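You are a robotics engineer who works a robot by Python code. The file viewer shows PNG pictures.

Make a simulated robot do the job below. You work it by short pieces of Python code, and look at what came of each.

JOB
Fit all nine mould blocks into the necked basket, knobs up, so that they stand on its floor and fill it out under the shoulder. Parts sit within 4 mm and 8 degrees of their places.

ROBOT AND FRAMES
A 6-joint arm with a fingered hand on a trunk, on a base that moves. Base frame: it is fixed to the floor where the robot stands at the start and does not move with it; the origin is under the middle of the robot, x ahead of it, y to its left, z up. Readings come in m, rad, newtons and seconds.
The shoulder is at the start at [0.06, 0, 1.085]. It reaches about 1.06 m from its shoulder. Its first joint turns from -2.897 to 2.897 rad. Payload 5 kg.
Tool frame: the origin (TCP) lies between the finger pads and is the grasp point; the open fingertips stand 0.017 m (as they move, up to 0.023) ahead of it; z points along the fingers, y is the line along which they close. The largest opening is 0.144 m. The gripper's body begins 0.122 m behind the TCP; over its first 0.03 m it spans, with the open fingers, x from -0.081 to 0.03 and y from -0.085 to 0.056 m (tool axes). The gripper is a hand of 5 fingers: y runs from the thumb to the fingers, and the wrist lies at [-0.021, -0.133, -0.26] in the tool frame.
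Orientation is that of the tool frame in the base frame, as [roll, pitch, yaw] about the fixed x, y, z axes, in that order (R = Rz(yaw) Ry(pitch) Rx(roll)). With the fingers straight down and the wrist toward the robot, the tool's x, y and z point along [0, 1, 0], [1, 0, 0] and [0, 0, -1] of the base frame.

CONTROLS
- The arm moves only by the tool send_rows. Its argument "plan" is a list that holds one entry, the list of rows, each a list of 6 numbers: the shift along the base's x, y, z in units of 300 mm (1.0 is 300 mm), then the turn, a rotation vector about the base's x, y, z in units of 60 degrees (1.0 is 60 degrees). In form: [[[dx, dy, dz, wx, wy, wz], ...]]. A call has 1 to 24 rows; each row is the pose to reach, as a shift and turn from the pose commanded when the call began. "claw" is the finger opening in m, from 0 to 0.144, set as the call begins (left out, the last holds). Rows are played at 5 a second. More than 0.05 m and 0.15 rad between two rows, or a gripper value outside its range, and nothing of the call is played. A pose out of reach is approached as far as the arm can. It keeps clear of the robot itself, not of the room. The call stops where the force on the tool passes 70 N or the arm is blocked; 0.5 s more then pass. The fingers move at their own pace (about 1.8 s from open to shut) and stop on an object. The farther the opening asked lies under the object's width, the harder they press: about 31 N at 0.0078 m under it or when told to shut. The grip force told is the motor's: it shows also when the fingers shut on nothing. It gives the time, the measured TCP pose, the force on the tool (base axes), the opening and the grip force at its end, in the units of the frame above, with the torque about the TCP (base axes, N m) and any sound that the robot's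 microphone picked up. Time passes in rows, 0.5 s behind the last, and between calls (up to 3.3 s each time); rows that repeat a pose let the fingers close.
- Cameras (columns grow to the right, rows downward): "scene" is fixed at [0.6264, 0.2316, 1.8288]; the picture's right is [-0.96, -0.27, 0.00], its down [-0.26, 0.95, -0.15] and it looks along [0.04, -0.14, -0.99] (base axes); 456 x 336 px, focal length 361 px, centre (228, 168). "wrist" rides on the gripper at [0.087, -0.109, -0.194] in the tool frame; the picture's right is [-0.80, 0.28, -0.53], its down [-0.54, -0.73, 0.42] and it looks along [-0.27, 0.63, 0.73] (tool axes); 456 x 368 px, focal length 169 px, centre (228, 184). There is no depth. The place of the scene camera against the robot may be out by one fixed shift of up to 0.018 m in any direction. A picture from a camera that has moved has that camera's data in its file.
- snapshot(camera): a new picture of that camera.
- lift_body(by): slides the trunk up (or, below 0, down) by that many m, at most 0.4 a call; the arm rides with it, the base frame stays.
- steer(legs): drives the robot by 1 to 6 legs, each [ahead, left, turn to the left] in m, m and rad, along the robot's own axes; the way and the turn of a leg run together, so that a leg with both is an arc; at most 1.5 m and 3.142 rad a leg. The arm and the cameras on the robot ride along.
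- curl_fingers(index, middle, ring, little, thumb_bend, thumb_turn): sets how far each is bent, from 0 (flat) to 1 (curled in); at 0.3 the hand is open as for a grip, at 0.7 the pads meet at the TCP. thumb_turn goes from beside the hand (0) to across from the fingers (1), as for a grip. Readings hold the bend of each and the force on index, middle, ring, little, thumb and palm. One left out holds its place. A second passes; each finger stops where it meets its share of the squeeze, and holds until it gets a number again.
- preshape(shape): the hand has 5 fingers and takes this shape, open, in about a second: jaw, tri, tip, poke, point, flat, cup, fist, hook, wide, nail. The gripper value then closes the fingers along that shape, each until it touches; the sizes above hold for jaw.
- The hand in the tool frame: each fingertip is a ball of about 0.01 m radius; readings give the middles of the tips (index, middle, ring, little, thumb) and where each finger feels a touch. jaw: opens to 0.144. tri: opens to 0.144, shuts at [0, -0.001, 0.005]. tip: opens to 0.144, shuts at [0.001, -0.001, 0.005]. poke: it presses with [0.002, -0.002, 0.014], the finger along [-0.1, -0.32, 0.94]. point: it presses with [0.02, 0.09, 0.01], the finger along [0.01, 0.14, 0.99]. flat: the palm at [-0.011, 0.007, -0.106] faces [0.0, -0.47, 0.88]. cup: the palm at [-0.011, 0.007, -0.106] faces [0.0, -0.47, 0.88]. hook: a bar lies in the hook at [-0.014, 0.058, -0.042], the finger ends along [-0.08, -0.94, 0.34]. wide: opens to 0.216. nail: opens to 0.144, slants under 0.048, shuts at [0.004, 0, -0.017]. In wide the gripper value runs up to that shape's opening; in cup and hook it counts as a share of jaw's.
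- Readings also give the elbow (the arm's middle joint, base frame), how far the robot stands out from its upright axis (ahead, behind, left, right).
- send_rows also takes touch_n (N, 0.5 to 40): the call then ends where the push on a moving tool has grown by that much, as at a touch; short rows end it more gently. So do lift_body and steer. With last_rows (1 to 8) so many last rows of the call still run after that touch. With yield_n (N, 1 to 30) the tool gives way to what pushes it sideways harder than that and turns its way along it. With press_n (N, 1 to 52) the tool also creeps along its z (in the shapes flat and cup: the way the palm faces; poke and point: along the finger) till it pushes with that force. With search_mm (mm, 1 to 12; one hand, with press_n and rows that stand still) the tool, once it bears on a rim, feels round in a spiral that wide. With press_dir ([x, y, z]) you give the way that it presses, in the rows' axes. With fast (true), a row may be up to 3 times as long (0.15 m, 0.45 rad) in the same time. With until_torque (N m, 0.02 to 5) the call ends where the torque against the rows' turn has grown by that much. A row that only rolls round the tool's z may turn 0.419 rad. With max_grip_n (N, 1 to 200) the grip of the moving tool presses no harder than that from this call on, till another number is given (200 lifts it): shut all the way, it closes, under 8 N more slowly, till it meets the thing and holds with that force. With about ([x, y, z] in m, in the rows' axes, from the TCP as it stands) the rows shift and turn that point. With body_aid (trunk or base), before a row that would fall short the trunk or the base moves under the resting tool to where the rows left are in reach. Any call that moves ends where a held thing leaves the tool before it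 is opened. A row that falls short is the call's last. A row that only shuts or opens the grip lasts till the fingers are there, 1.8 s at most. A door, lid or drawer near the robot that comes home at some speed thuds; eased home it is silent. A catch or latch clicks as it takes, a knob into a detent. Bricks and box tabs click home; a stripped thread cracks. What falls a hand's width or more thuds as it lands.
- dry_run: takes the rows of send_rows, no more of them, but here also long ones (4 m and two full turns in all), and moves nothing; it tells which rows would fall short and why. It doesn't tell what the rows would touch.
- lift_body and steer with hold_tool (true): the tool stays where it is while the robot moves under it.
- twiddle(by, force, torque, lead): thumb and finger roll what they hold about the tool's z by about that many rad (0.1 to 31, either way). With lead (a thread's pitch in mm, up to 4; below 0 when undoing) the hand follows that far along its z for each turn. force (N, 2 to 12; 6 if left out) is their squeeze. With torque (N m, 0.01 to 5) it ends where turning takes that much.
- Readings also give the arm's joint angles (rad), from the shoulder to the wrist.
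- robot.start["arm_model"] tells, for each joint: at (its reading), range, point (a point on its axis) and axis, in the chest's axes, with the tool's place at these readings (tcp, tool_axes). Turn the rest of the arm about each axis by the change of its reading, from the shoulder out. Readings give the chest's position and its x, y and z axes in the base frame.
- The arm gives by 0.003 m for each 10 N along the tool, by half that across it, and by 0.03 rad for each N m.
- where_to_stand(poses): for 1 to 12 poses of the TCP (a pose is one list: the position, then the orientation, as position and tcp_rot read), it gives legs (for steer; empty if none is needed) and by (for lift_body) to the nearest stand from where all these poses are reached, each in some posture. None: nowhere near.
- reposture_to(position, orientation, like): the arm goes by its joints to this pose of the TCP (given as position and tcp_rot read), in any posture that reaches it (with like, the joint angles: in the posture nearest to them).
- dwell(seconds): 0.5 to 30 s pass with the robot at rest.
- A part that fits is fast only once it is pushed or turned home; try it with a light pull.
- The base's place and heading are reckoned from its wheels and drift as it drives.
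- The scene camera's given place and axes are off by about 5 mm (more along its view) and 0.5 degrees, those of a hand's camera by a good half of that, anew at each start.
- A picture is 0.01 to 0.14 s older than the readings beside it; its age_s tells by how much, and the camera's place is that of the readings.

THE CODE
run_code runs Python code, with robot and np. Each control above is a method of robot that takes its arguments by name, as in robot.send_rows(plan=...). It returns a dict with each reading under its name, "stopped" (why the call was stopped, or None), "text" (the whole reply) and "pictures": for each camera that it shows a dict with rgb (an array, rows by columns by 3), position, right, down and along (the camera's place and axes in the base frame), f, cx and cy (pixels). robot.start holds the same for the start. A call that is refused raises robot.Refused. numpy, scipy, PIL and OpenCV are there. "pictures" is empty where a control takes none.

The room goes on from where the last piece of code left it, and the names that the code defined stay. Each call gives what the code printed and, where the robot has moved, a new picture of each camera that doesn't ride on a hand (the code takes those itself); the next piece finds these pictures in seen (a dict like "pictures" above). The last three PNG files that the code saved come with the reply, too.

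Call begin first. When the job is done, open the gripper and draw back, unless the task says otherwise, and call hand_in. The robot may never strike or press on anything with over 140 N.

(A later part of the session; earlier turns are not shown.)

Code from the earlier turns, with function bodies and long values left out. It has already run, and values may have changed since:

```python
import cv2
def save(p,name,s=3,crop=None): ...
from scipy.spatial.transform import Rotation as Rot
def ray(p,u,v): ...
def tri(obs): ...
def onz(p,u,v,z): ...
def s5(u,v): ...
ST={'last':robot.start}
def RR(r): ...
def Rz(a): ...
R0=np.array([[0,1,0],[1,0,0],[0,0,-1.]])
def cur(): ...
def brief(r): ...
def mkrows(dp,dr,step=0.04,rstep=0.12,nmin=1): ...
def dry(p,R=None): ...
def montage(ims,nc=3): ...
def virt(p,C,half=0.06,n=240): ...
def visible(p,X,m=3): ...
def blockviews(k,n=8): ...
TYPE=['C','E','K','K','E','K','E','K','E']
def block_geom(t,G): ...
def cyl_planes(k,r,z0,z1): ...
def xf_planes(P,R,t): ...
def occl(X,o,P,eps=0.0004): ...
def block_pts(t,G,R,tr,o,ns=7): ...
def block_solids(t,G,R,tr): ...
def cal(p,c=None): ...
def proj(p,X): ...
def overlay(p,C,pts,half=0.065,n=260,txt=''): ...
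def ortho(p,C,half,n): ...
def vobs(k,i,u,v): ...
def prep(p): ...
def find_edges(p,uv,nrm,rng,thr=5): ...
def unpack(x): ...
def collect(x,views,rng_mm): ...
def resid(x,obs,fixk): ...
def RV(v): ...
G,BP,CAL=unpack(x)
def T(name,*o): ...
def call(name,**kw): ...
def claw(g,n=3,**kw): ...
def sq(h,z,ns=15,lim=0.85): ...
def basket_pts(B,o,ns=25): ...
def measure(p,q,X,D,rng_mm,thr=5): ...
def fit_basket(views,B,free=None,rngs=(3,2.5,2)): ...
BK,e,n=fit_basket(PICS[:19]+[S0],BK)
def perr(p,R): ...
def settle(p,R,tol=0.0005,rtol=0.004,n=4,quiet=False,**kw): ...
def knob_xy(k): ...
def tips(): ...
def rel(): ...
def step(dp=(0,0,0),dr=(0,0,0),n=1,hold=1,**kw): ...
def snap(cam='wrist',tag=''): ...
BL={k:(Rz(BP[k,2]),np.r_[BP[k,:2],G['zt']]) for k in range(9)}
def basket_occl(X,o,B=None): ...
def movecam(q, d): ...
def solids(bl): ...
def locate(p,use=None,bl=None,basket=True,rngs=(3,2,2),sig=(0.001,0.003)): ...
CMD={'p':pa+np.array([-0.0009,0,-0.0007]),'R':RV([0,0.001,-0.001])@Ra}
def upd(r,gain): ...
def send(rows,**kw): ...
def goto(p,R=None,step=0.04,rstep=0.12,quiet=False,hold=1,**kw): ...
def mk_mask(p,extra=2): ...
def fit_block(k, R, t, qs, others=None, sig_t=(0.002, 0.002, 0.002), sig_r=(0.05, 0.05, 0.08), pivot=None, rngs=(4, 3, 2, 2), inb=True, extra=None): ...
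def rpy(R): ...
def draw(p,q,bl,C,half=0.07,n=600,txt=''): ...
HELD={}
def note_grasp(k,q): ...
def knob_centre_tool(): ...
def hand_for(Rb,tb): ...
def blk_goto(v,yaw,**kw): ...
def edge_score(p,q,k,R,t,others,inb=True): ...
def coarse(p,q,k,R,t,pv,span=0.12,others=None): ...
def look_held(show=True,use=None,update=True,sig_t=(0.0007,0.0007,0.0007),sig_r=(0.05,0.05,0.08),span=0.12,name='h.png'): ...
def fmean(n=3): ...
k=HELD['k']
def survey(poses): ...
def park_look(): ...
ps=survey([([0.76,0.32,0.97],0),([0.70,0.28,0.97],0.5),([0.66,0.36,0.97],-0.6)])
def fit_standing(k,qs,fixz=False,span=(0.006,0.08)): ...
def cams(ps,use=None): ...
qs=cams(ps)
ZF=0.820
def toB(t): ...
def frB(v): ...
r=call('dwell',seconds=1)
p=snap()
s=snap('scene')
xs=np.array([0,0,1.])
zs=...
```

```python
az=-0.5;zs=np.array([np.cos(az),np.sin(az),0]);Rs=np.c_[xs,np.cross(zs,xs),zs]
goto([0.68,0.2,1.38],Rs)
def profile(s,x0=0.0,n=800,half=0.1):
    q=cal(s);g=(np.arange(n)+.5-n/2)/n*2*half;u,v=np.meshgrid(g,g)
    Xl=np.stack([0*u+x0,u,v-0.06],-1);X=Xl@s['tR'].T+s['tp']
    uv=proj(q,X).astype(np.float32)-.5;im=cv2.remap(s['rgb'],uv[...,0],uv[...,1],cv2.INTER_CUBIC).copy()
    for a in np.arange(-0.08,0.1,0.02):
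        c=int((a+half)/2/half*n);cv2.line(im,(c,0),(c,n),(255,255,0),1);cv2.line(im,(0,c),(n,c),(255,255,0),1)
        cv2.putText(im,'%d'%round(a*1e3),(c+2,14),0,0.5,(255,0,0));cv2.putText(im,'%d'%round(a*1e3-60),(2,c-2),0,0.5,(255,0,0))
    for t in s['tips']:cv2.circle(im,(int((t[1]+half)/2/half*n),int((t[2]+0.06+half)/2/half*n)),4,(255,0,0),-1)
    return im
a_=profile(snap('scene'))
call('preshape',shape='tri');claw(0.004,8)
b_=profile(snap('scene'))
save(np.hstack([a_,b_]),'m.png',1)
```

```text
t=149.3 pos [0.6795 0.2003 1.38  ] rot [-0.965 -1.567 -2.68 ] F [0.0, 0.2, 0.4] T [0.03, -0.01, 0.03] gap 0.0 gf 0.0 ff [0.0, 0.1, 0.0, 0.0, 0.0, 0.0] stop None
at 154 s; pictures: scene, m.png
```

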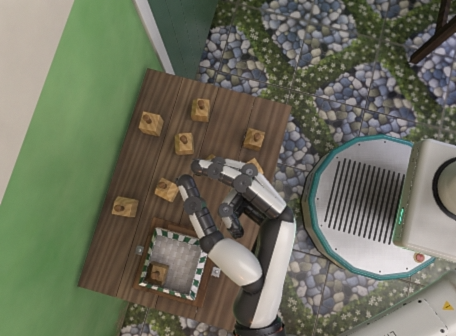

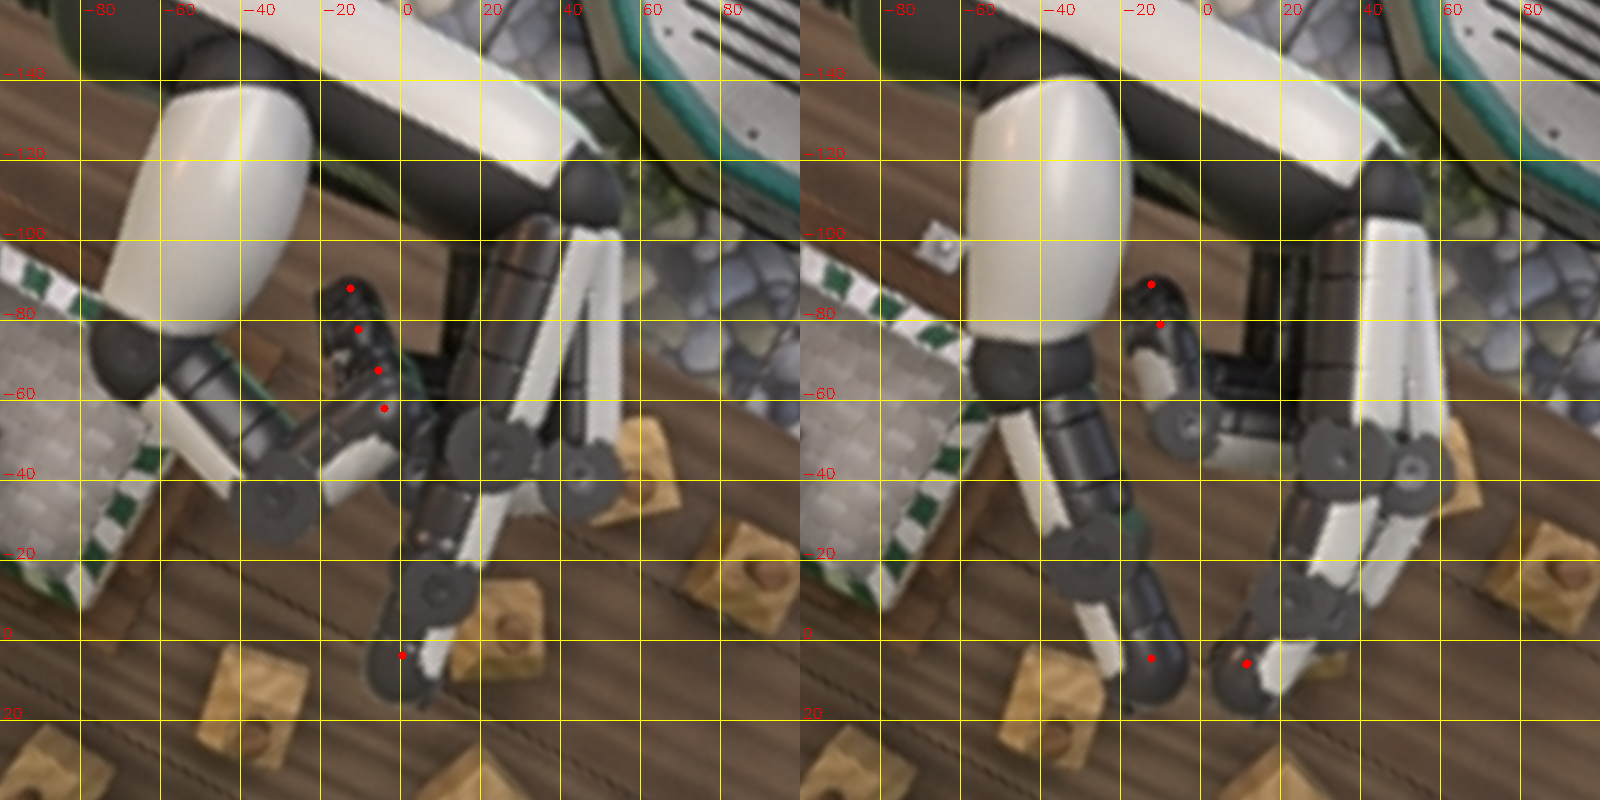

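```python
call('preshape',shape='poke')
r=call('curl_fingers',middle=0,ring=0,little=0,thumb_bend=0.0,thumb_turn=0.0);r=call('dwell',seconds=1.5);print(r['bend'],r['fingertips'])
a_=profile(snap('scene'),half=0.16)
wa=snap()
r=call('curl_fingers',thumb_bend=0.0,thumb_turn=0.5);r=call('dwell',seconds=1);print(r['bend'],r['fingertips'])
b_=profile(snap('scene'),half=0.16)
wb=snap()
save(np.hstack([a_,b_]),'m.png',1);save(np.hstack([wa['rgb'],wb['rgb']]),'w.png',1.5)
```

```text
[0.69, 0.78, 0.82, 0.84, 0.48, 0.83] [[0.0035, 0.0055, 0.0058], [-0.014, 0.0096, -0.0335], [-0.0384, 0.0009, -0.0487], [-0.0551, -0.0041, -0.0601], [0.0412, -0.0402, -0.0156]]
[0.69, 0.6, 0.71, 0.72, 0.14, 0.78] [[0.0035, 0.0055, 0.0058], [-0.0151, 0.0411, -0.0139], [-0.0379, 0.0264, -0.0273], [-0.072, 0.0175, -0.0426], [0.0632, -0.0899, -0.0133]]
at 161 s; pictures: scene, m.png, w.png
```

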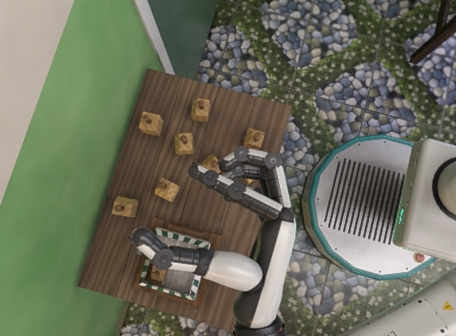

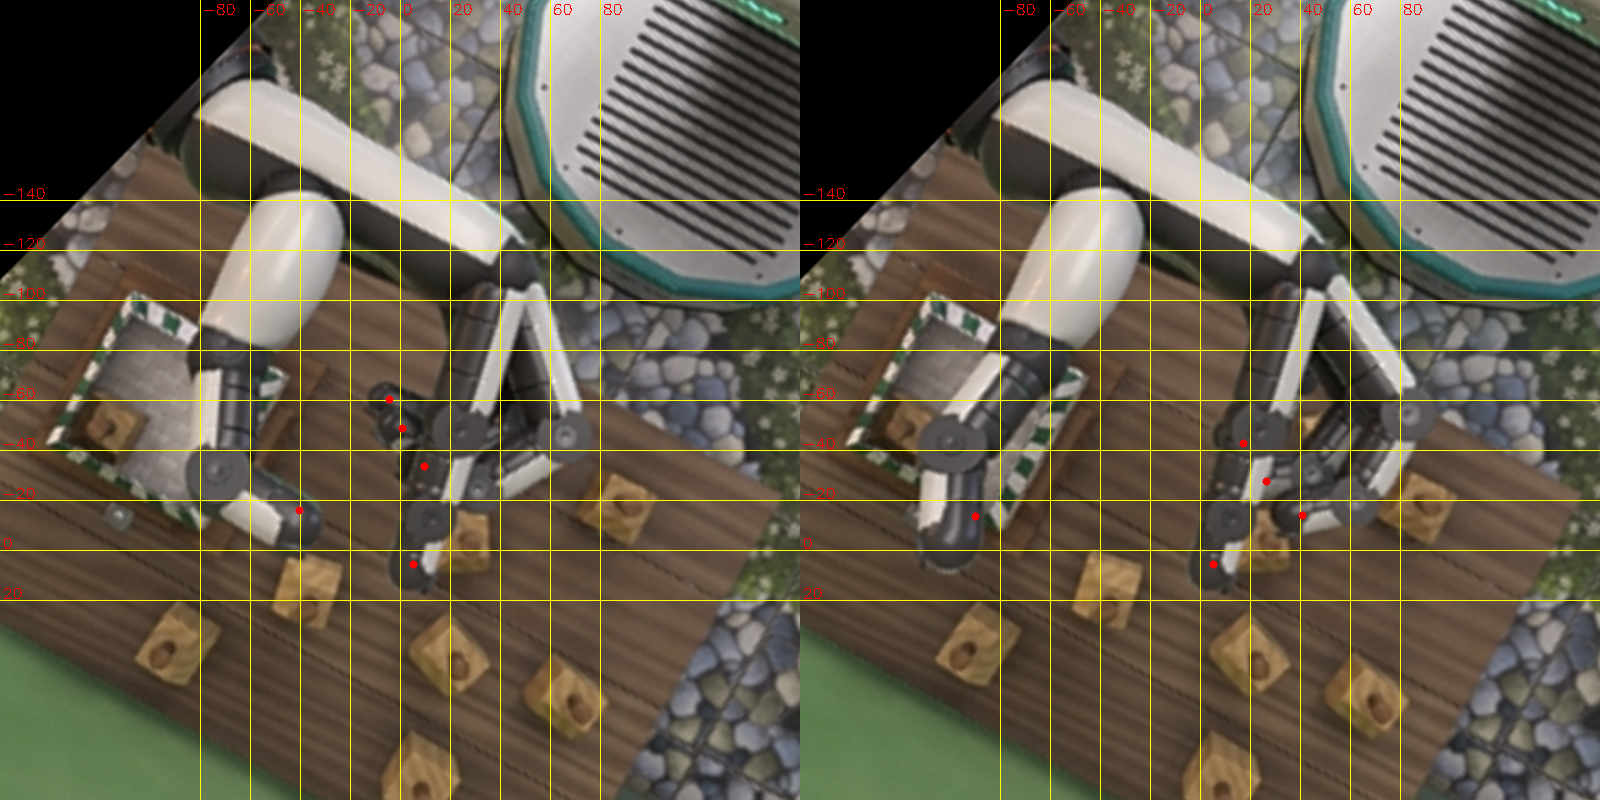

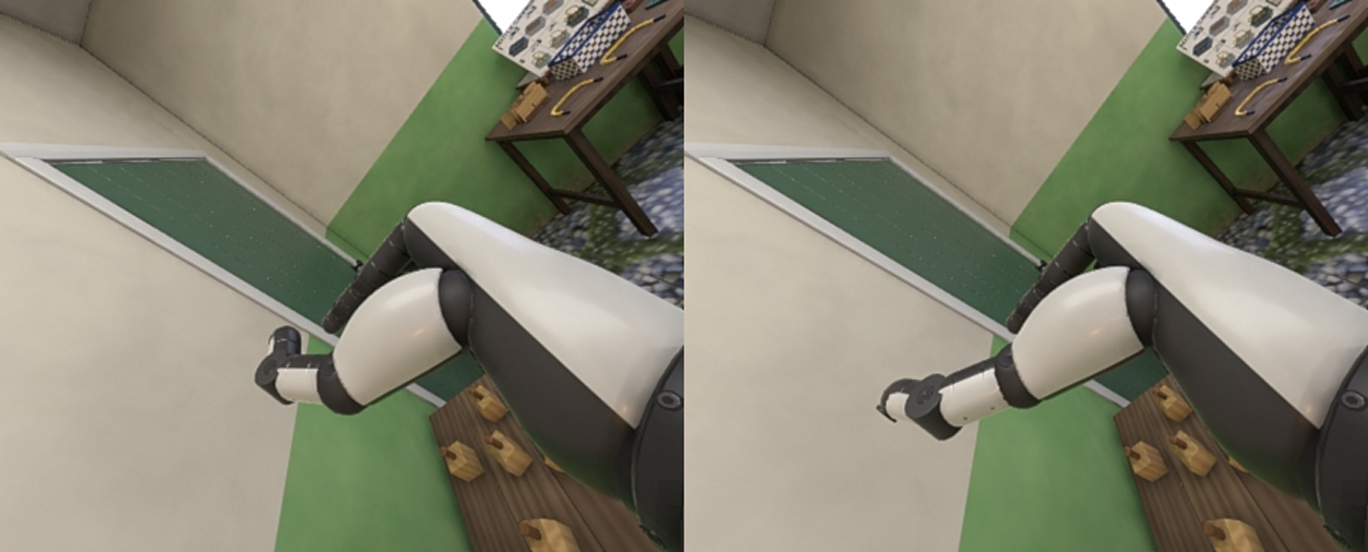

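```python
r=call('preshape',shape='flat');r=call('dwell',seconds=2);print(r['bend'],r['fingertips'])
r=call('curl_fingers',index=0.68)
for i in range(3):
    r=call('dwell',seconds=2);print(r['bend'],r['fingertips'])
a_=profile(snap('scene'),half=0.16)
wa=snap()
save(a_,'m.png',1);save(wa,'w.png',1.5)
```

```text
[0.01, 0.0, 0.0, 0.0, 0.7, 0.0] [[0.016, 0.1333, -0.0292], [-0.0149, 0.1516, -0.0271], [-0.0463, 0.1383, -0.0341], [-0.0783, 0.1078, -0.0512], [0.0582, 0.0799, -0.0668]]
[0.34, 0.0, 0.0, 0.0, 0.33, 0.06] [[0.0139, 0.0739, 0.0057], [-0.0149, 0.1516, -0.0271], [-0.0463, 0.1383, -0.0341], [-0.0783, 0.1078, -0.0512], [0.0582, 0.0799, -0.0668]]
[0.56, 0.0, 0.0, 0.0, 0.33, 0.06] [[0.0093, 0.0321, 0.0093], [-0.0149, 0.1516, -0.0271], [-0.0463, 0.1383, -0.0341], [-0.0783, 0.1078, -0.0512], [0.0582, 0.0799, -0.0668]]
[0.68, 0.0, 0.0, 0.0, 0.33, 0.06] [[0.0084, 0.0133, 0.006], [-0.0149, 0.1516, -0.0271], [-0.0463, 0.1383, -0.0341], [-0.0783, 0.1078, -0.0512], [0.0582, 0.0799, -0.0668]]
at 171 s; pictures: scene, m.png, w.png
```

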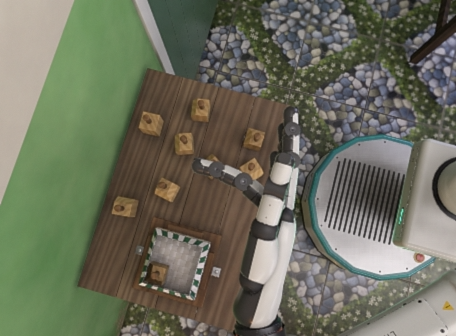

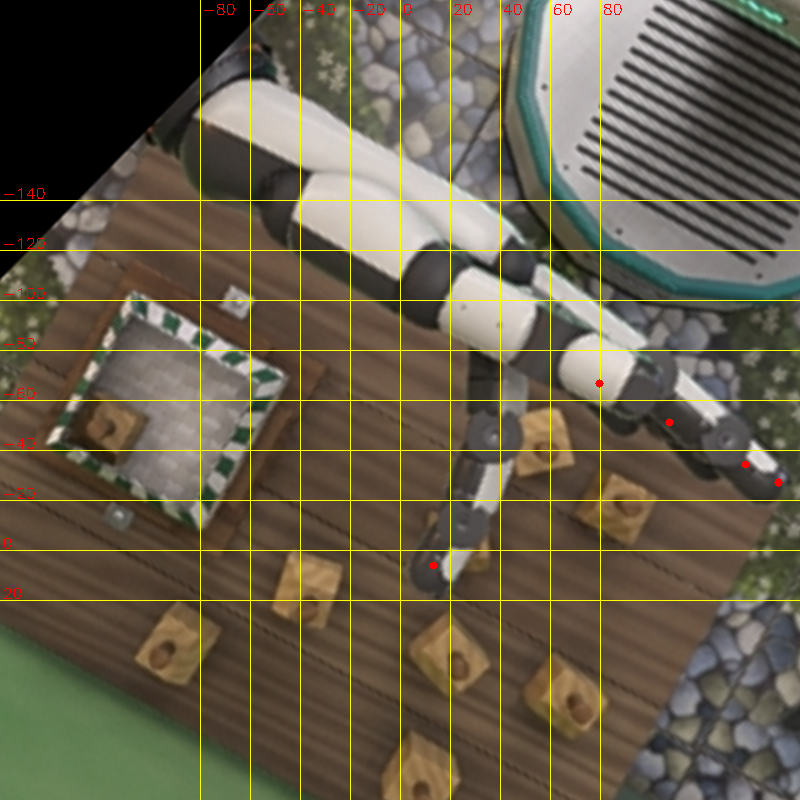

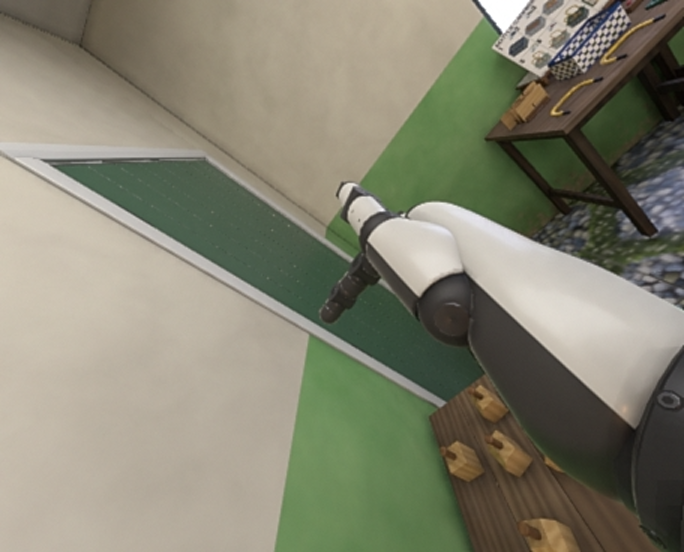

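```python
def chain(pts,rs,n=6):
    out=[]
    for i in range(len(pts)-1):
        for s in np.linspace(0,1,n): out.append(np.r_[np.array(pts[i])*(1-s)+np.array(pts[i+1])*s,rs[i]*(1-s)+rs[i+1]*s])
    return np.array(out)*1e-3
FING=chain([(8.4,13.3,6),(9,25,-10),(11,37,-45),(12,46,-112)],[8.5,10,11.5,12],8)
FLAT=np.vstack([chain([(-15,152,-27),(-13,46,-112)],[10,13]),chain([(-46,138,-34),(-38,42,-115)],[10,13]),chain([(-78,108,-51),(-60,35,-122)],[10,13]),chain([(58,80,-67),(45,10,-110),(25,-40,-140)],[12,15,22]),chain([(-20,20,-130),(-20,-70,-175),(-21,-133,-260)],[30,40,55]),[[0.087,-0.109,-0.194,0.035]]])
def tri_spheres(T=None):
    T=np.array(ST['last']['fingertips'] if T is None else T)*1e3;out=[]
    for i in(0,1): out.append(chain([T[i],T[i]+[0,12,-16],T[i]+[0,23,-50]],[8.5,10,11.5]))
    out.append(chain([T[4],T[4]+[0,-14,-24],T[4]+[0,-30,-70]],[10,12,15]))
    return np.vstack(out)
def clear(S,p,R,skip=(),verbose=True):
    C=S[:,:3]@R.T+p;r=S[:,3];out={}
    Cl=(C-[BK['x'],BK['y'],0])@Rz(BK['yaw']);m=np.abs(Cl[:,:2]).max(1)
    dz=np.maximum(Cl[:,2]-BK['z1'],np.maximum(BK['z2']-Cl[:,2],0));out['neck']=(np.hypot(np.maximum(abs(m-0.0608)-0.001,0),dz)-r).min()
    out['floor']=(C[:,2]-ZF-r).min();out['wall']=(0.975-C[:,0]-r).min()
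    for k,(Rb,t) in BL.items():
        if k in skip:continue
        Xl=(C-t)@Rb;E,P,kk=block_geom(TYPE[k],G)
        d=np.maximum(np.abs(Xl-[0,0,G['H']/2])-[G['a']/2,G['a']/2,G['H']/2],0);db=np.where(d.max(1)>0,np.linalg.norm(d,axis=1),-1)
        db=np.maximum(db,(Xl@P[:,:3].T-P[:,3]).max(1))-r
        dk=np.hypot(np.maximum(np.linalg.norm(Xl[:,:2]-kk,axis=1)-0.009,0),np.maximum(Xl[:,2]-G['H']-G['hk'],np.maximum(G['H']-Xl[:,2],0)))-r
        out['b%d'%k]=db.min();out['k%d'%k]=dk.min()
    o={a:round(float(b*1e3),1) for a,b in out.items() if b<0.025}
    if verbose:print('clear',o)
    return o
def pk_pose(v,R): return frB(np.array(v)*1e-3)-R@np.array(ST['last']['fingertips'][0])
def pkR(sx,sy): return RV([{1:0.17,-1:-0.08,0:0.05}[sy],0,0])@RV([0,{1:-0.52,-1:-0.28,0:-0.42}[sx],0])@R0
Rp=pkR(1,1)
goto([0.66,0.3,1.15],Rp)
for v in([-4,38,120],[-4,38,22],[10,38,22],[47,-2,22],[47,14,22]):
    print(v,dry(pk_pose(v,Rp),Rp)[:60]);clear(np.r_[FING,FLAT],pk_pose(v,Rp),Rp)
```

```text
t=175.2 pos [0.659  0.3014 1.1501] rot [ 2.622 -0.166  1.57 ] F [0.6, 0.5, 0.0] T [-0.06, 0.03, -0.01] gap 0.0957 gf 0.1 ff [0.0, 0.0, 0.0, 0.0, 0.0, 0.1] stop None
[-4, 38, 120] every row is in reach
fingertips at the last pose, as now be
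clear {}
[-4, 38, 22] every row is in reach
fingertips at the last pose, as now be
clear {'neck': 16.0, 'floor': 13.5, 'b2': 7.0, 'k2': 18.7}
[10, 38, 22] every row is in reach
fingertips at the last pose, as now be
clear {'neck': 16.0, 'floor': 13.5, 'b2': -7.0, 'k2': 4.9}
[47, -2, 22] every row is in reach
fingertips at the last pose, as now be
clear {'neck': 3.8, 'floor': 13.5, 'b2': 8.7, 'k2': 12.9}
[47, 14, 22] every row is in reach
fingertips at the last pose, as now be
clear {'neck': 3.8, 'floor': 13.5, 'b2': -7.3, 'k2': 7.2}
at 175 s; pictures: scene
```

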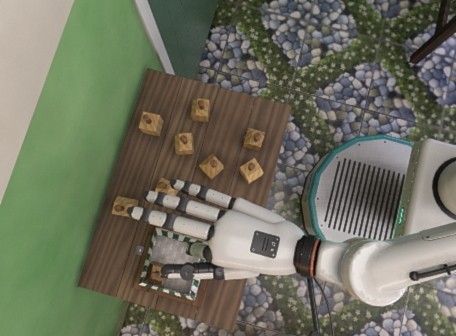

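```python
def tipB(): return toB(tips()[0])*1e3
goto(pk_pose([-4,38,110],Rp),Rp,step=0.02)
goto(pk_pose([-4,38,22],Rp),Rp,step=0.005,touch_n=4)
f0=fmean(4);print(f0,tipB())
def touchB():
    t=ST['last'].get('touch')
    if not t or t[0] is None:return None
    p,R=cur();return (toB(p+R@np.array(t[0]))*1e3).round(1)
def push(d,maxd,fstop=2.5,st=0.002,verbose=True):
    d=Rz(BK['yaw'])@np.array([d[0],d[1],0.]);d/=np.linalg.norm(d);s=0
    while s<maxd:
        r=step(d*st,n=2,hold=3);s+=st;f=np.array(r['mean force'])-f0
        if verbose:print('%.0f'%(s*1e3),tipB().round(1),f.round(1),r['finger forces'][0],touchB(),r['stopped'])
        if -f@d>fstop or r['finger forces'][0]>fstop+1.5 or r['stopped']:break
    return s
push((1,0),0.024)
```

```text
t=178.3 pos [0.7143 0.4188 0.9278] rot [ 2.622 -0.166  1.569] F [0.3, -0.4, 0.6] T [0.0, -0.01, 0.0] gap 0.0957 gf 0.1 ff [0.1, 0.0, 0.1, 0.0, 0.0, 0.0] stop None
t=182.4 pos [0.7129 0.4182 0.8395] rot [ 2.622 -0.166  1.569] F [0.3, 0.0, 0.1] T [0.02, 0.01, -0.01] gap 0.0957 gf 0.0 ff [0.1, 0.0, 0.0, 0.0, 0.0, 0.0] stop None
[-0.11 -0.07 -0.32] [-4.4483 37.4188 21.9645]
2 [-0.7 38.6 22.3] [-0.1  0.3 -0.1] 0.0 None None
4 [-0.5 38.1 21.7] [ 0.5 -0.3 -0. ] 0.1 None None
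6 [ 1.1 37.4 21.4] [0.3 0.1 0.2] 0.1 None None
8 [ 3.1 38.7 21.6] [0.4 0.2 0.2] 0.0 None None
10 [ 5.9 37.3 21.6] [-0.1 -0.   0.2] 0.0 None None
12 [ 8.  38.1 20.8] [-0.2 -0.4  0.2] 0.2 None None
14 [10.2 37.8 21.3] [ 0.1 -0.1  0.5] 0.2 None None
16 [13.5 37.2 20.8] [-0.2 -0.   0.6] 0.2 None None
18 [13.3 37.  21.1] [-0.8  0.1  0.1] 1.4 [24.5 33.9 45.9] None
20 [13.3 39.4 23.4] [-3.6  0.3  1.1] 4.4 [25.3 36.  47.3] None
at 195 s; pictures: scene
```

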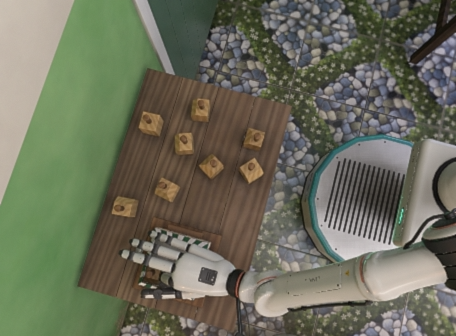

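```python
BL[2]=(Rz(BK['yaw']),frB([0.049,0.039,0]))
def pk_go(v,R=None,**kw):
    R=Rp if R is None else R
    kw.setdefault('step',0.004);kw.setdefault('touch_n',4)
    r=goto(pk_pose(v,R),R,quiet=True,**kw)
    if r['stopped']:print('STOPPED',r['stopped'][:60],tipB(),r['ft_force'],r['finger forces'])
    return r
goto(pk_pose([4,38,20],Rp),Rp,step=0.004)
pk_go([4,-3,20]);pk_go([44,-3,20]);clear(np.r_[FING,FLAT],*cur())
f0=fmean(4)
push((0,1),0.028)
```

```text
t=196.4 pos [0.7218 0.4178 0.8372] rot [ 2.62  -0.174  1.57 ] F [-0.3, 0.2, 0.0] T [0.02, -0.01, 0.01] gap 0.0951 gf 0.0 ff [0.0, 0.1, 0.0, 0.1, 0.0, 0.0] stop None
clear {'neck': 5.6, 'floor': 11.8, 'b2': 8.4, 'k2': 11.4}
2 [45.5 -0.4 21.4] [ 0.5 -0.2  0.4] 0.0 None None
4 [44.6  0.5 20.8] [ 0.  -0.2  0. ] 0.1 None None
6 [43.7  3.1 20. ] [-0.2 -0.2  0. ] 0.0 None None
8 [44.3  4.8 21.3] [ 0.4 -0.4 -0.1] 0.1 None None
10 [42.   8.2 20.6] [ 0.  -0.   0.2] 0.1 None None
12 [44.5 10.1 20.2] [ 0.2 -0.8  0.6] 0.3 None None
14 [44.2 12.6 21.1] [-0.1 -0.2  0.1] 0.2 None None
16 [43.4 14.3 19.4] [-0.2 -0.   0.2] 0.2 None None
18 [45.6 14.6 20.7] [ 0.3 -0.5  0.2] 0.3 None None
20 [42.6 16.7 19.3] [ 0.5 -0.7 -0.1] 0.2 None None
22 [45.  19.2 18.8] [-0.5 -3.3 -0.3] 3.0 [44.9 26.6 20.4] None
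at 215 s; pictures: scene
```

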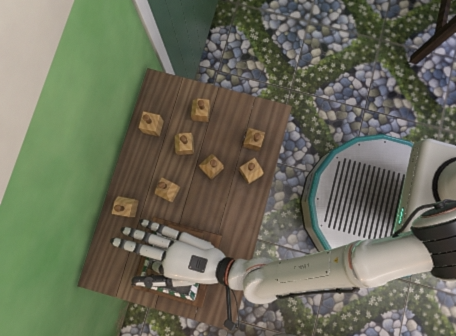

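```python
BL[2]=(Rz(BK['yaw']),frB([0.049,0.050,0]))
goto(pk_pose([44,8,20],Rp),Rp,step=0.004,quiet=True)
pk_go([5,8,18]);pk_go([5,45,16]);clear(np.r_[FING,FLAT],*cur())
f0=fmean(4);push((1,0),0.014)
goto(pk_pose([3,40,18],Rp),Rp,step=0.004,quiet=True)
goto(pk_pose([3,40,130],Rp),Rp,step=0.015,quiet=True)
goto([0.70,0.33,1.03],R0,quiet=True)
call('preshape',shape='tri');claw(0.04,8)
ps=survey([([0.76,0.32,0.97],0),([0.70,0.28,0.97],0.5),([0.66,0.36,0.97],-0.6)])
ps.append(park_look())
qs=cams(ps);fit_standing(2,qs)
save(montage([draw(p,q,BL,frB([0,0,0.06]),0.1,600) for p,q in qs],2),'m.png',1)
```

```text
clear {'neck': 9.7, 'floor': 6.5, 'b2': 8.7, 'k2': 21.6}
2 [ 7.7 46.  15.9] [ 0.2 -0.1  0.3] 0.0 None None
4 [ 8.7 45.9 15.7] [ 0.4 -0.2  0.1] 0.1 None None
6 [10.3 44.2 15.8] [0.2 0.2 0. ] 0.0 None None
8 [15.5 43.7 15.2] [-1.  -0.1 -0.4] 2.0 [27.4 41.5 38.9] None
10 [14.5 44.  15.7] [-3.8  0.1  0.5] 5.6 [25.4 41.7 39. ] None
2 K rel [49.7 49.3 -0.2] yaw -1.4 fit 0.22 302 sd [0.18 0.1  0.36 6.56]
at 246 s; pictures: scene, m.png
```

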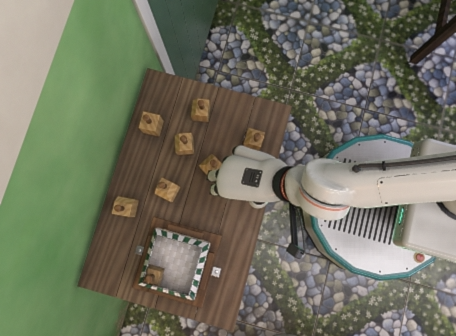

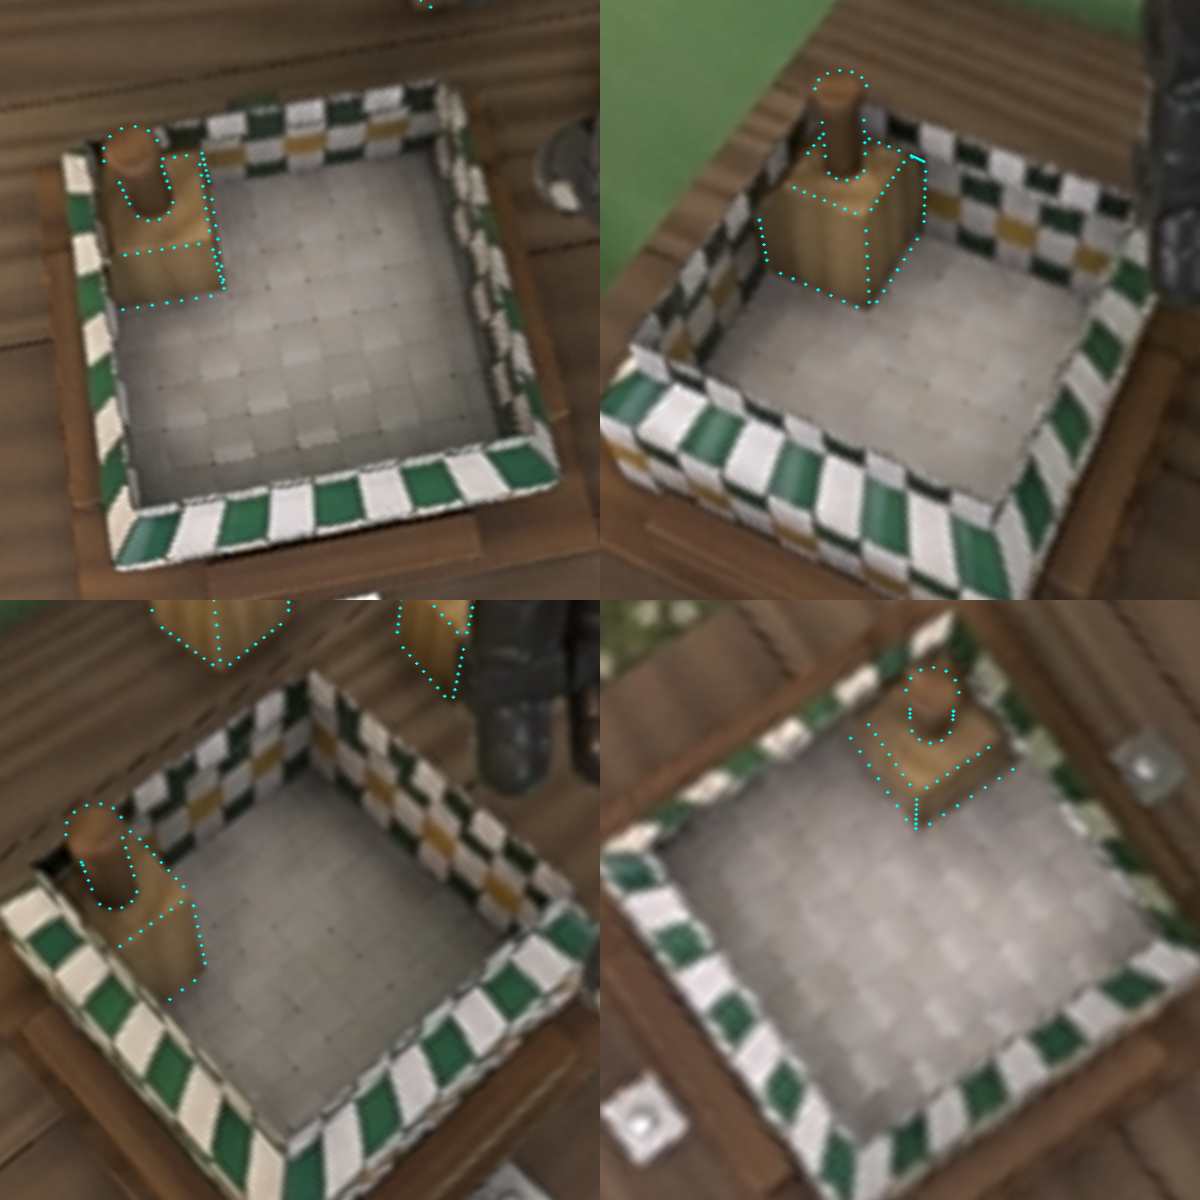

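```python
def kn_world(k):
    R,t=BL[k];return t+R@np.r_[block_geom(TYPE[k],G)[2],G['H']+G['hk']]
def grasp_pose(k,a,depth=0.013):
    Rg=Rz(a)@R0;return kn_world(k)+[0,0,-depth]-Rg@[0,0.003,0.005],Rg
def pick(k,a,F=14,depth=0.013):
    pg,Rg=grasp_pose(k,a,depth)
    if CMD['p'][2]<0.96:goto(np.r_[CMD['p'][:2],0.97],quiet=True)
    goto(np.r_[pg[:2],0.97],Rg,quiet=True)
    t=dry(pg,Rg)
    if not t.startswith('every'):print(t);return False
    claw(0.036,3)
    goto(pg+[0,0,0.035],Rg,step=0.015,quiet=True)
    p=snap();q,dd,e,n=locate(p);print('pre-grasp cam corr',(dd*1e3).round(1),round(e,2),n)
    r=goto(pg,Rg,step=0.005,touch_n=4)
    if r['stopped']:return False
    r=claw(0.0,12,max_grip_n=F);brief(r);print(r['touch'],knob_centre_tool())
    p=snap();q,dd,e,n=locate(p,use=[j for j in BL if j!=k]);note_grasp(k,q)
    r=goto(pg+[0,0,0.02],Rg,step=0.004,quiet=True)
    r=goto(np.r_[pg[:2],1.035],Rg,step=0.012);print(r['touch'])
    return True
def cyaw(k): return Rot.from_matrix(BL[k][0]).as_euler('xyz')[2]
if pick(7,np.radians(-11)):
    look_held()
```

```text
pre-grasp cam corr [ 0.1  1.   0.3 -7.4 -0.7 -0.1] 0.23 493
t=251.7 pos [0.814  0.2006 0.8964] rot [3.14  0.    1.378] F [-0.5, 0.7, -1.0] T [0.0, -0.02, 0.0] gap 0.0379 gf 0.0 ff [0.1, 0.0, 0.1, 0.1, 0.0, 0.0] stop None
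t=255.5 pos [0.8141 0.2007 0.8965] rot [3.138 0.    1.378] F [0.2, 0.4, 0.2] T [-0.01, 0.0, 0.02] gap 0.0028 gf 10.1 ff [3.5, 5.9, 0.0, 0.0, 8.7, 0.1] stop None
[[0.0053, 0.0054, 0.0048], [-0.006, 0.0043, 0.0065], None, None, [0.0011, -0.0074, 0.004]] [0.0001 0.     0.0051]
t=259.3 pos [0.8135 0.2031 1.0349] rot [3.14  0.    1.376] F [0.9, -0.5, -0.5] T [0.0, 0.02, -0.02] gap 0.0023 gf 14.2 ff [6.5, 10.5, 0.0, 0.0, 12.6, 0.0] stop None
[[0.007, 0.0049, 0.0044], [-0.0047, 0.0053, 0.0064], None, None, [0.0008, -0.0067, 0.0039]]
cam corr [-1.3  0.3 -0.7 -5.8 -2.6 -0.7] 0.21 516 | block rpy [ 1.96 -1.09 71.06] fit 0.09 102 score 25.8 sd [0.4 0.3 0.5 4.4 5.  6. ]
   in hand: rpy [ 2.3  -1.35 82.51] t [10.  -5.7 91.2] gh 87.1 | bottom rel basket mm [  75.9 -175.1  122.9]
at 259 s; pictures: scene, h.png
```

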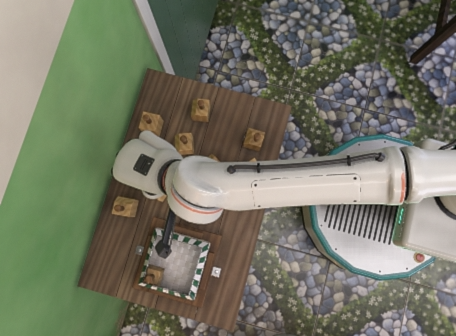

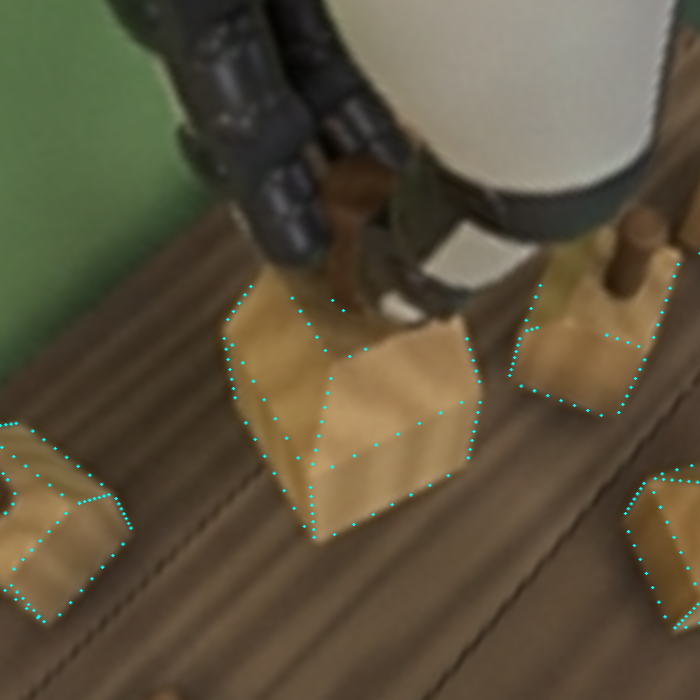

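```python
def align(v,yaw,n=3,tol=(1.0,0.7),span=0.08):
    for i in range(n):
        blk_goto(v,yaw,step=0.02,rstep=0.08,quiet=True,hold=2)
        Rn,tn,q=look_held(span=span,show=(True))
        e=toB(tn)*1e3-v;er=np.degrees(Rot.from_matrix(Rz(-BK['yaw']-yaw)@Rn).as_rotvec())
        if np.abs(e[:2]).max()<tol[0] and np.abs(er).max()<tol[1]:break
    return e,er
blk_goto([-26,26,118],np.pi/2,step=0.02)
print(align(np.array([-26,26,90]),np.pi/2,tol=(2,1)))
r=blk_goto([-26,26,12],np.pi/2,step=0.005,touch_n=4)
look_held(span=0.05)
```

```text
t=262.3 pos [0.7105 0.4079 1.0291] rot [3.11  0.027 1.705] F [1.2, 0.5, -1.2] T [0.03, 0.0, -0.01] gap 0.0018 gf 14.3 ff [6.4, 11.6, 0.1, 0.1, 12.3, 0.0] stop None
cam corr [-1.1 -1.2  0.9  1.8  1.3  1.4] 0.17 460 | block rpy [-0.04 -0.02 88.34] fit 0.09 113 score 18.4 sd [0.4 0.3 0.5 4.3 6.7 5. ]
   in hand: rpy [ 1.91 -1.15 80.79] t [ 9.3 -5.6 91.5] gh 86.6 | bottom rel basket mm [-27.9  24.8  89.6]
cam corr [-1.  -0.8  0.9  1.4  0.2  4.5] 0.17 466 | block rpy [ 0.05  0.06 89.85] fit 0.1 117 score 17.7 sd [0.4 0.3 0.5 4.4 6.5 5.6]
   in hand: rpy [ 1.97 -1.1  80.58] t [10.8 -5.4 91.7] gh 87.3 | bottom rel basket mm [-27.6  24.5  89.9]
(array([-1.5725, -1.4657, -0.1282]), array([ 0.0496,  0.0643, -0.1452]))
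t=267.8 pos [0.7109 0.4064 0.9252] rot [3.112 0.031 1.739] F [-0.1, -0.2, -1.4] T [-0.01, -0.01, 0.0] gap 0.0044 gf 14.0 ff [5.3, 9.9, 0.0, 0.0, 12.2, 0.1] stop None
cam corr [-0.6 -0.3  0.3  0.4  0.4  3. ] 0.2 410 | block rpy [ 2.4   2.05 88.04] fit 0.06 58 score 10.9 sd [ 0.4  0.4  0.5  8.9 14.7 12.5]
   in hand: rpy [ 4.39  0.67 78.51] t [  6.8 -10.   91.7] gh 87.5 | bottom rel basket mm [-29.7  20.5  13.4]
at 268 s; pictures: scene, h.png
```

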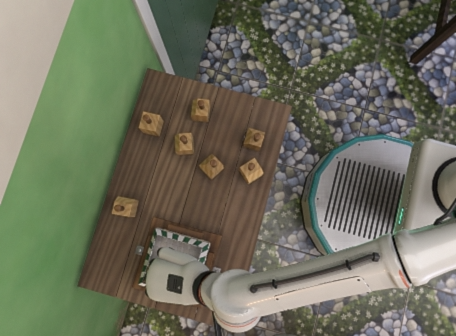

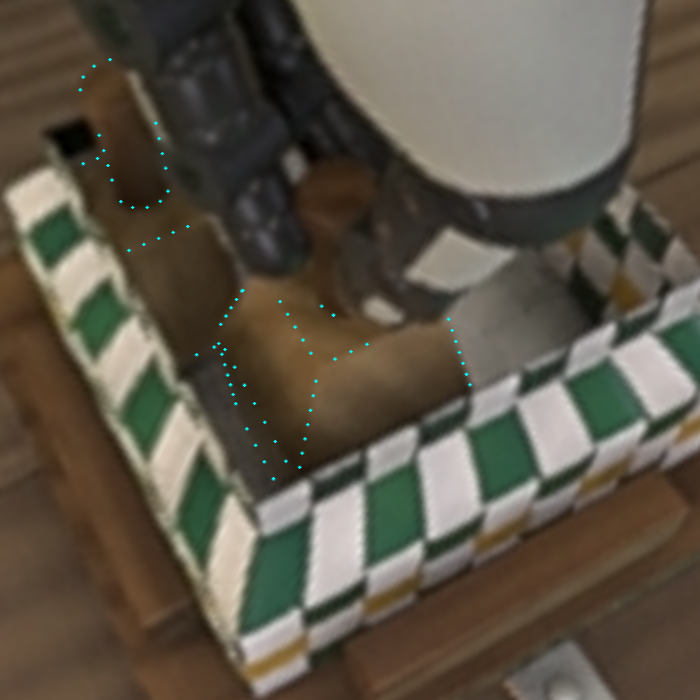

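```python
def knobB():
    p,R=cur();kc=knob_centre_tool()
    if kc is None:kc=np.array([0,0.002,0.005])
    return toB(CMD['p']+CMD['R']@kc)*1e3
def set_down(maxd=0.012,df=1.0,st=0.001):
    f0=fmean(6);s=0
    while s<maxd:
        r=step((0,0,-st),hold=4);s+=st;f=np.array(r['mean force'])-f0
        if f[2]>df:break
    print('set down after %.0f mm'%(s*1e3),f.round(1),'knob',knobB().round(1),r['finger forces']);return f[2]>df
def release(k,v,yaw,gap=0.018):
    r=claw(gap,7);print('released',r['finger_gap'],r['finger forces'],r['ft_force'])
    HELD.clear();BL[k]=(Rz(BK['yaw']+yaw),frB(np.r_[v[0],v[1],0]*1e-3))
    clear(tri_spheres(),*cur())
    r=goto(CMD['p']+[0,0,0.035],step=0.004,touch_n=4,quiet=True)
    if r['stopped']:print('STOP on rise',r['ft_force'],r['finger forces'])
def knob_to(xy,**kw):
    d=np.r_[np.array(xy)-knobB()[:2],0]*1e-3
    r=goto(CMD['p']+Rz(BK['yaw'])@d,step=0.002,touch_n=3.5,quiet=True,**kw);print('knob',knobB().round(1),r['ft_force'],r['stopped']);return r
print(knobB())
goto(CMD['p']+[0,0,-0.008],step=0.002,touch_n=3.5,quiet=True)
set_down()
step((0,0,0.002))
knob_to([-39,39])
set_down(0.005)
clear(tri_spheres(),*cur())
look_held(span=0.05,update=False)
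```

```text
[-20.2594  17.328   99.7747]
set down after 7 mm [-0.3 -0.3  1.6] knob [-20.8  18.3  85.1] [6.8, 12.1, 0.0, 0.0, 11.7, 0.1]
knob [-38.9  38.4  87. ] [1.4, -0.7, 0.6] None
set down after 1 mm [0.5 1.2 2.2] knob [-39.7  38.6  85.1] [7.7, 12.8, 0.0, 0.0, 17.7, 0.1]
clear {'neck': 3.7}
cam corr [-0.1 -1.5 -0.3  3.4  2.  -0.9] 0.18 285 | block rpy [ 1.89 -0.65 89.63] fit 0.06 7 score 9.3 sd [ 0.5  0.4  0.5 27.  34.9 51.7]
   in hand: rpy [ 3.74 -1.87 80.35] t [ 10.  -10.3  91.5] gh 86.4 | bottom rel basket mm [-48.6  44.1  -0. ]
at 284 s; pictures: scene, h.png
```

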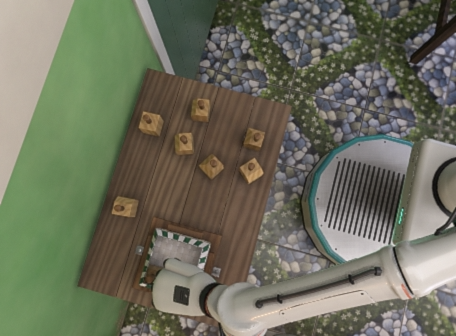

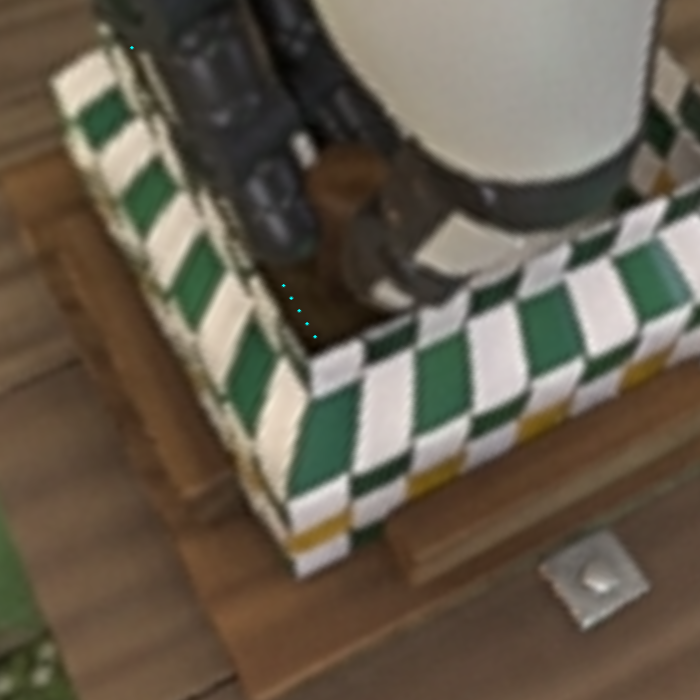

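```python
step((0,0,0.002));knob_to([-33,38.5]);set_down(0.005)
print(ST['last']['touch'],(np.array([toB(t) for t in tips()[[0,1,4]]])*1e3).round(1))
release(7,(-39,44.5),np.pi/2,gap=0.016)
s=park_look();fit_standing(7,[(s,cal(s))],fixz=True)
save(draw(s,cal(s),BL,frB([0,0,0.06]),0.1,600),'m.png',1)
for k,a in((5,20),(3,35)):
    pg,Rg=grasp_pose(k,np.radians(a));print(k,dry(pg,Rg)[:300])
```

```text
knob [-31.5  38.5  87.6] [0.4, 0.2, -0.9] None
set down after 3 mm [-0.3 -0.5  2.9] knob [-32.4  38.4  85.6] [6.1, 9.7, 0.1, 0.0, 12.1, 0.1]
[[0.0057, 0.0054, 0.0048], [-0.0074, 0.0042, 0.0048], None, None, [-0.0009, -0.0072, 0.0037]] [[-26.2  51.2  87.1]
 [-23.2  25.5  86.5]
 [-47.7  34.9  87.4]]
released 0.0143 [0.1, 0.0, 0.0, 0.0, 3.3, 0.0] [2.0, -1.8, 2.7]
clear {'neck': 3.1, 'b7': 15.7, 'k7': 0.5}
7 K rel [-39.7  43.1   0. ] yaw 91.3 fit 0.15 96 sd [ 0.22  0.19  0.01 13.5 ]
5 every row is in reach
fingertips at the last pose, as now bent (base frame): [[0.715, 0.127, 0.892], [0.723, 0.104, 0.891], [0.705, 0.073, 0.976], [0.708, 0.057, 0.985], [0.684, 0.103, 0.893]]
3 every row is in reach
fingertips at the last pose, as now bent (base frame): [[0.619, 0.029, 0.892], [0.632, 0.009, 0.891], [0.623, -0.026, 0.976], [0.63, -0.04, 0.985], [0.595, -0.002, 0.893]]
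at 298 s; pictures: scene, m.png
```

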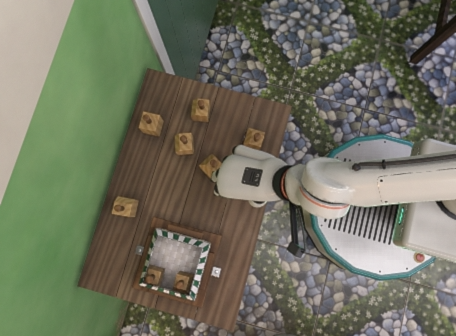

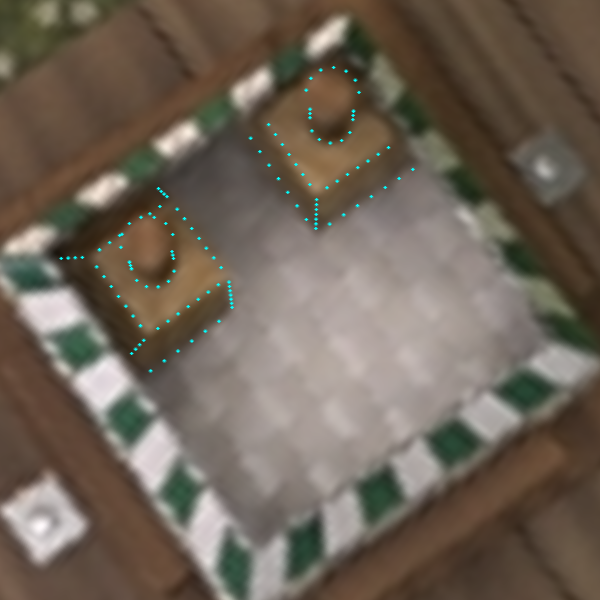

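```python
def tri_spheres(T=None):
    T=np.array(ST['last']['fingertips'] if T is None else T)*1e3;out=[]
    for i in(0,1): out.append(chain([T[i],T[i]+[0,12,-16],T[i]+[0,23,-50]],[9.5,10.5,11.5]))
    out.append(chain([T[4]+[0,-1,1],T[4]+[0,-14,-24],T[4]+[0,-30,-70]],[12,12.5,15]))
    return np.vstack(out)
TOPEN=np.array([[12,19,6],[-12,19,6],[0,0,0],[0,0,0],[0,-21,4]])*1e-3
def pick(k,a,F=14,depth=0.011):
    pg,Rg=grasp_pose(k,a,depth);pg=pg+Rg@[0,0.0015,0]
    if CMD['p'][2]<0.96:goto(np.r_[CMD['p'][:2],0.97],quiet=True)
    goto(np.r_[pg[:2],0.97],Rg,quiet=True)
    t=dry(pg,Rg)
    if not t.startswith('every'):print(t);return False
    claw(0.036,3)
    goto(pg+[0,0,0.035],Rg,step=0.015,quiet=True)
    p=snap();q,dd,e,n=locate(p);print('pre-grasp cam corr',(dd*1e3).round(1),round(e,2),n)
    r=goto(pg,Rg,step=0.005,touch_n=4)
    if r['stopped']:return False
    r=claw(0.0,20,max_grip_n=F);brief(r);print(r['touch'],knob_centre_tool())
    p=snap();q,dd,e,n=locate(p,use=[j for j in BL if j!=k]);note_grasp(k,q)
    r=goto(pg+[0,0,0.02],Rg,step=0.004,quiet=True)
    r=goto(np.r_[pg[:2],1.035],Rg,step=0.012);print(r['touch'])
    return True
if pick(5,np.radians(20)):
    look_held()
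```

```text
pre-grasp cam corr [-0.7 -0.7 -1.2 -0.1  0.7 -0. ] 0.22 732
t=304.6 pos [0.7037 0.1094 0.8989] rot [-3.138  0.001  1.92 ] F [0.8, -0.5, -0.7] T [-0.02, 0.01, 0.01] gap 0.0328 gf 0.0 ff [0.0, 0.1, 0.0, 0.0, 0.0, 0.0] stop None
t=310.0 pos [0.7038 0.1092 0.8993] rot [-3.139  0.     1.919] F [-0.2, -1.0, 0.1] T [-0.03, -0.07, -0.01] gap 0.0052 gf 14.0 ff [8.4, 6.6, 0.1, 0.1, 10.9, 0.1] stop None
[[0.0071, 0.0101, 0.0042], [-0.0059, 0.008, 0.0049], None, None, [-0.0001, -0.0014, 0.004]] [0.0011 0.0058 0.0044]
t=314.1 pos [0.7041 0.1091 1.0357] rot [-3.138 -0.001  1.919] F [0.5, -0.4, -0.5] T [-0.04, 0.02, 0.02] gap 0.0043 gf 14.2 ff [11.2, 4.3, 0.0, 0.0, 11.3, 0.0] stop None
[[0.0073, 0.0102, 0.0054], [-0.0058, 0.0082, 0.0061], None, None, [0.0005, -0.0014, 0.0044]]
cam corr [ 0.  -1.2 -0.7  0.2 -0.1 -1.3] 0.21 622 | block rpy [ -2.15   5.11 -24.  ] fit 0.18 81 score 26.0 sd [0.8 0.4 1.2 5.5 5.8 7.5]
   in hand: rpy [ -2.06   4.92 -43.61] t [ 2.8  7.9 93.5] gh 90.0 | bottom rel basket mm [ -23.3 -275.1  121.4]
at 314 s; pictures: scene, h.png
```

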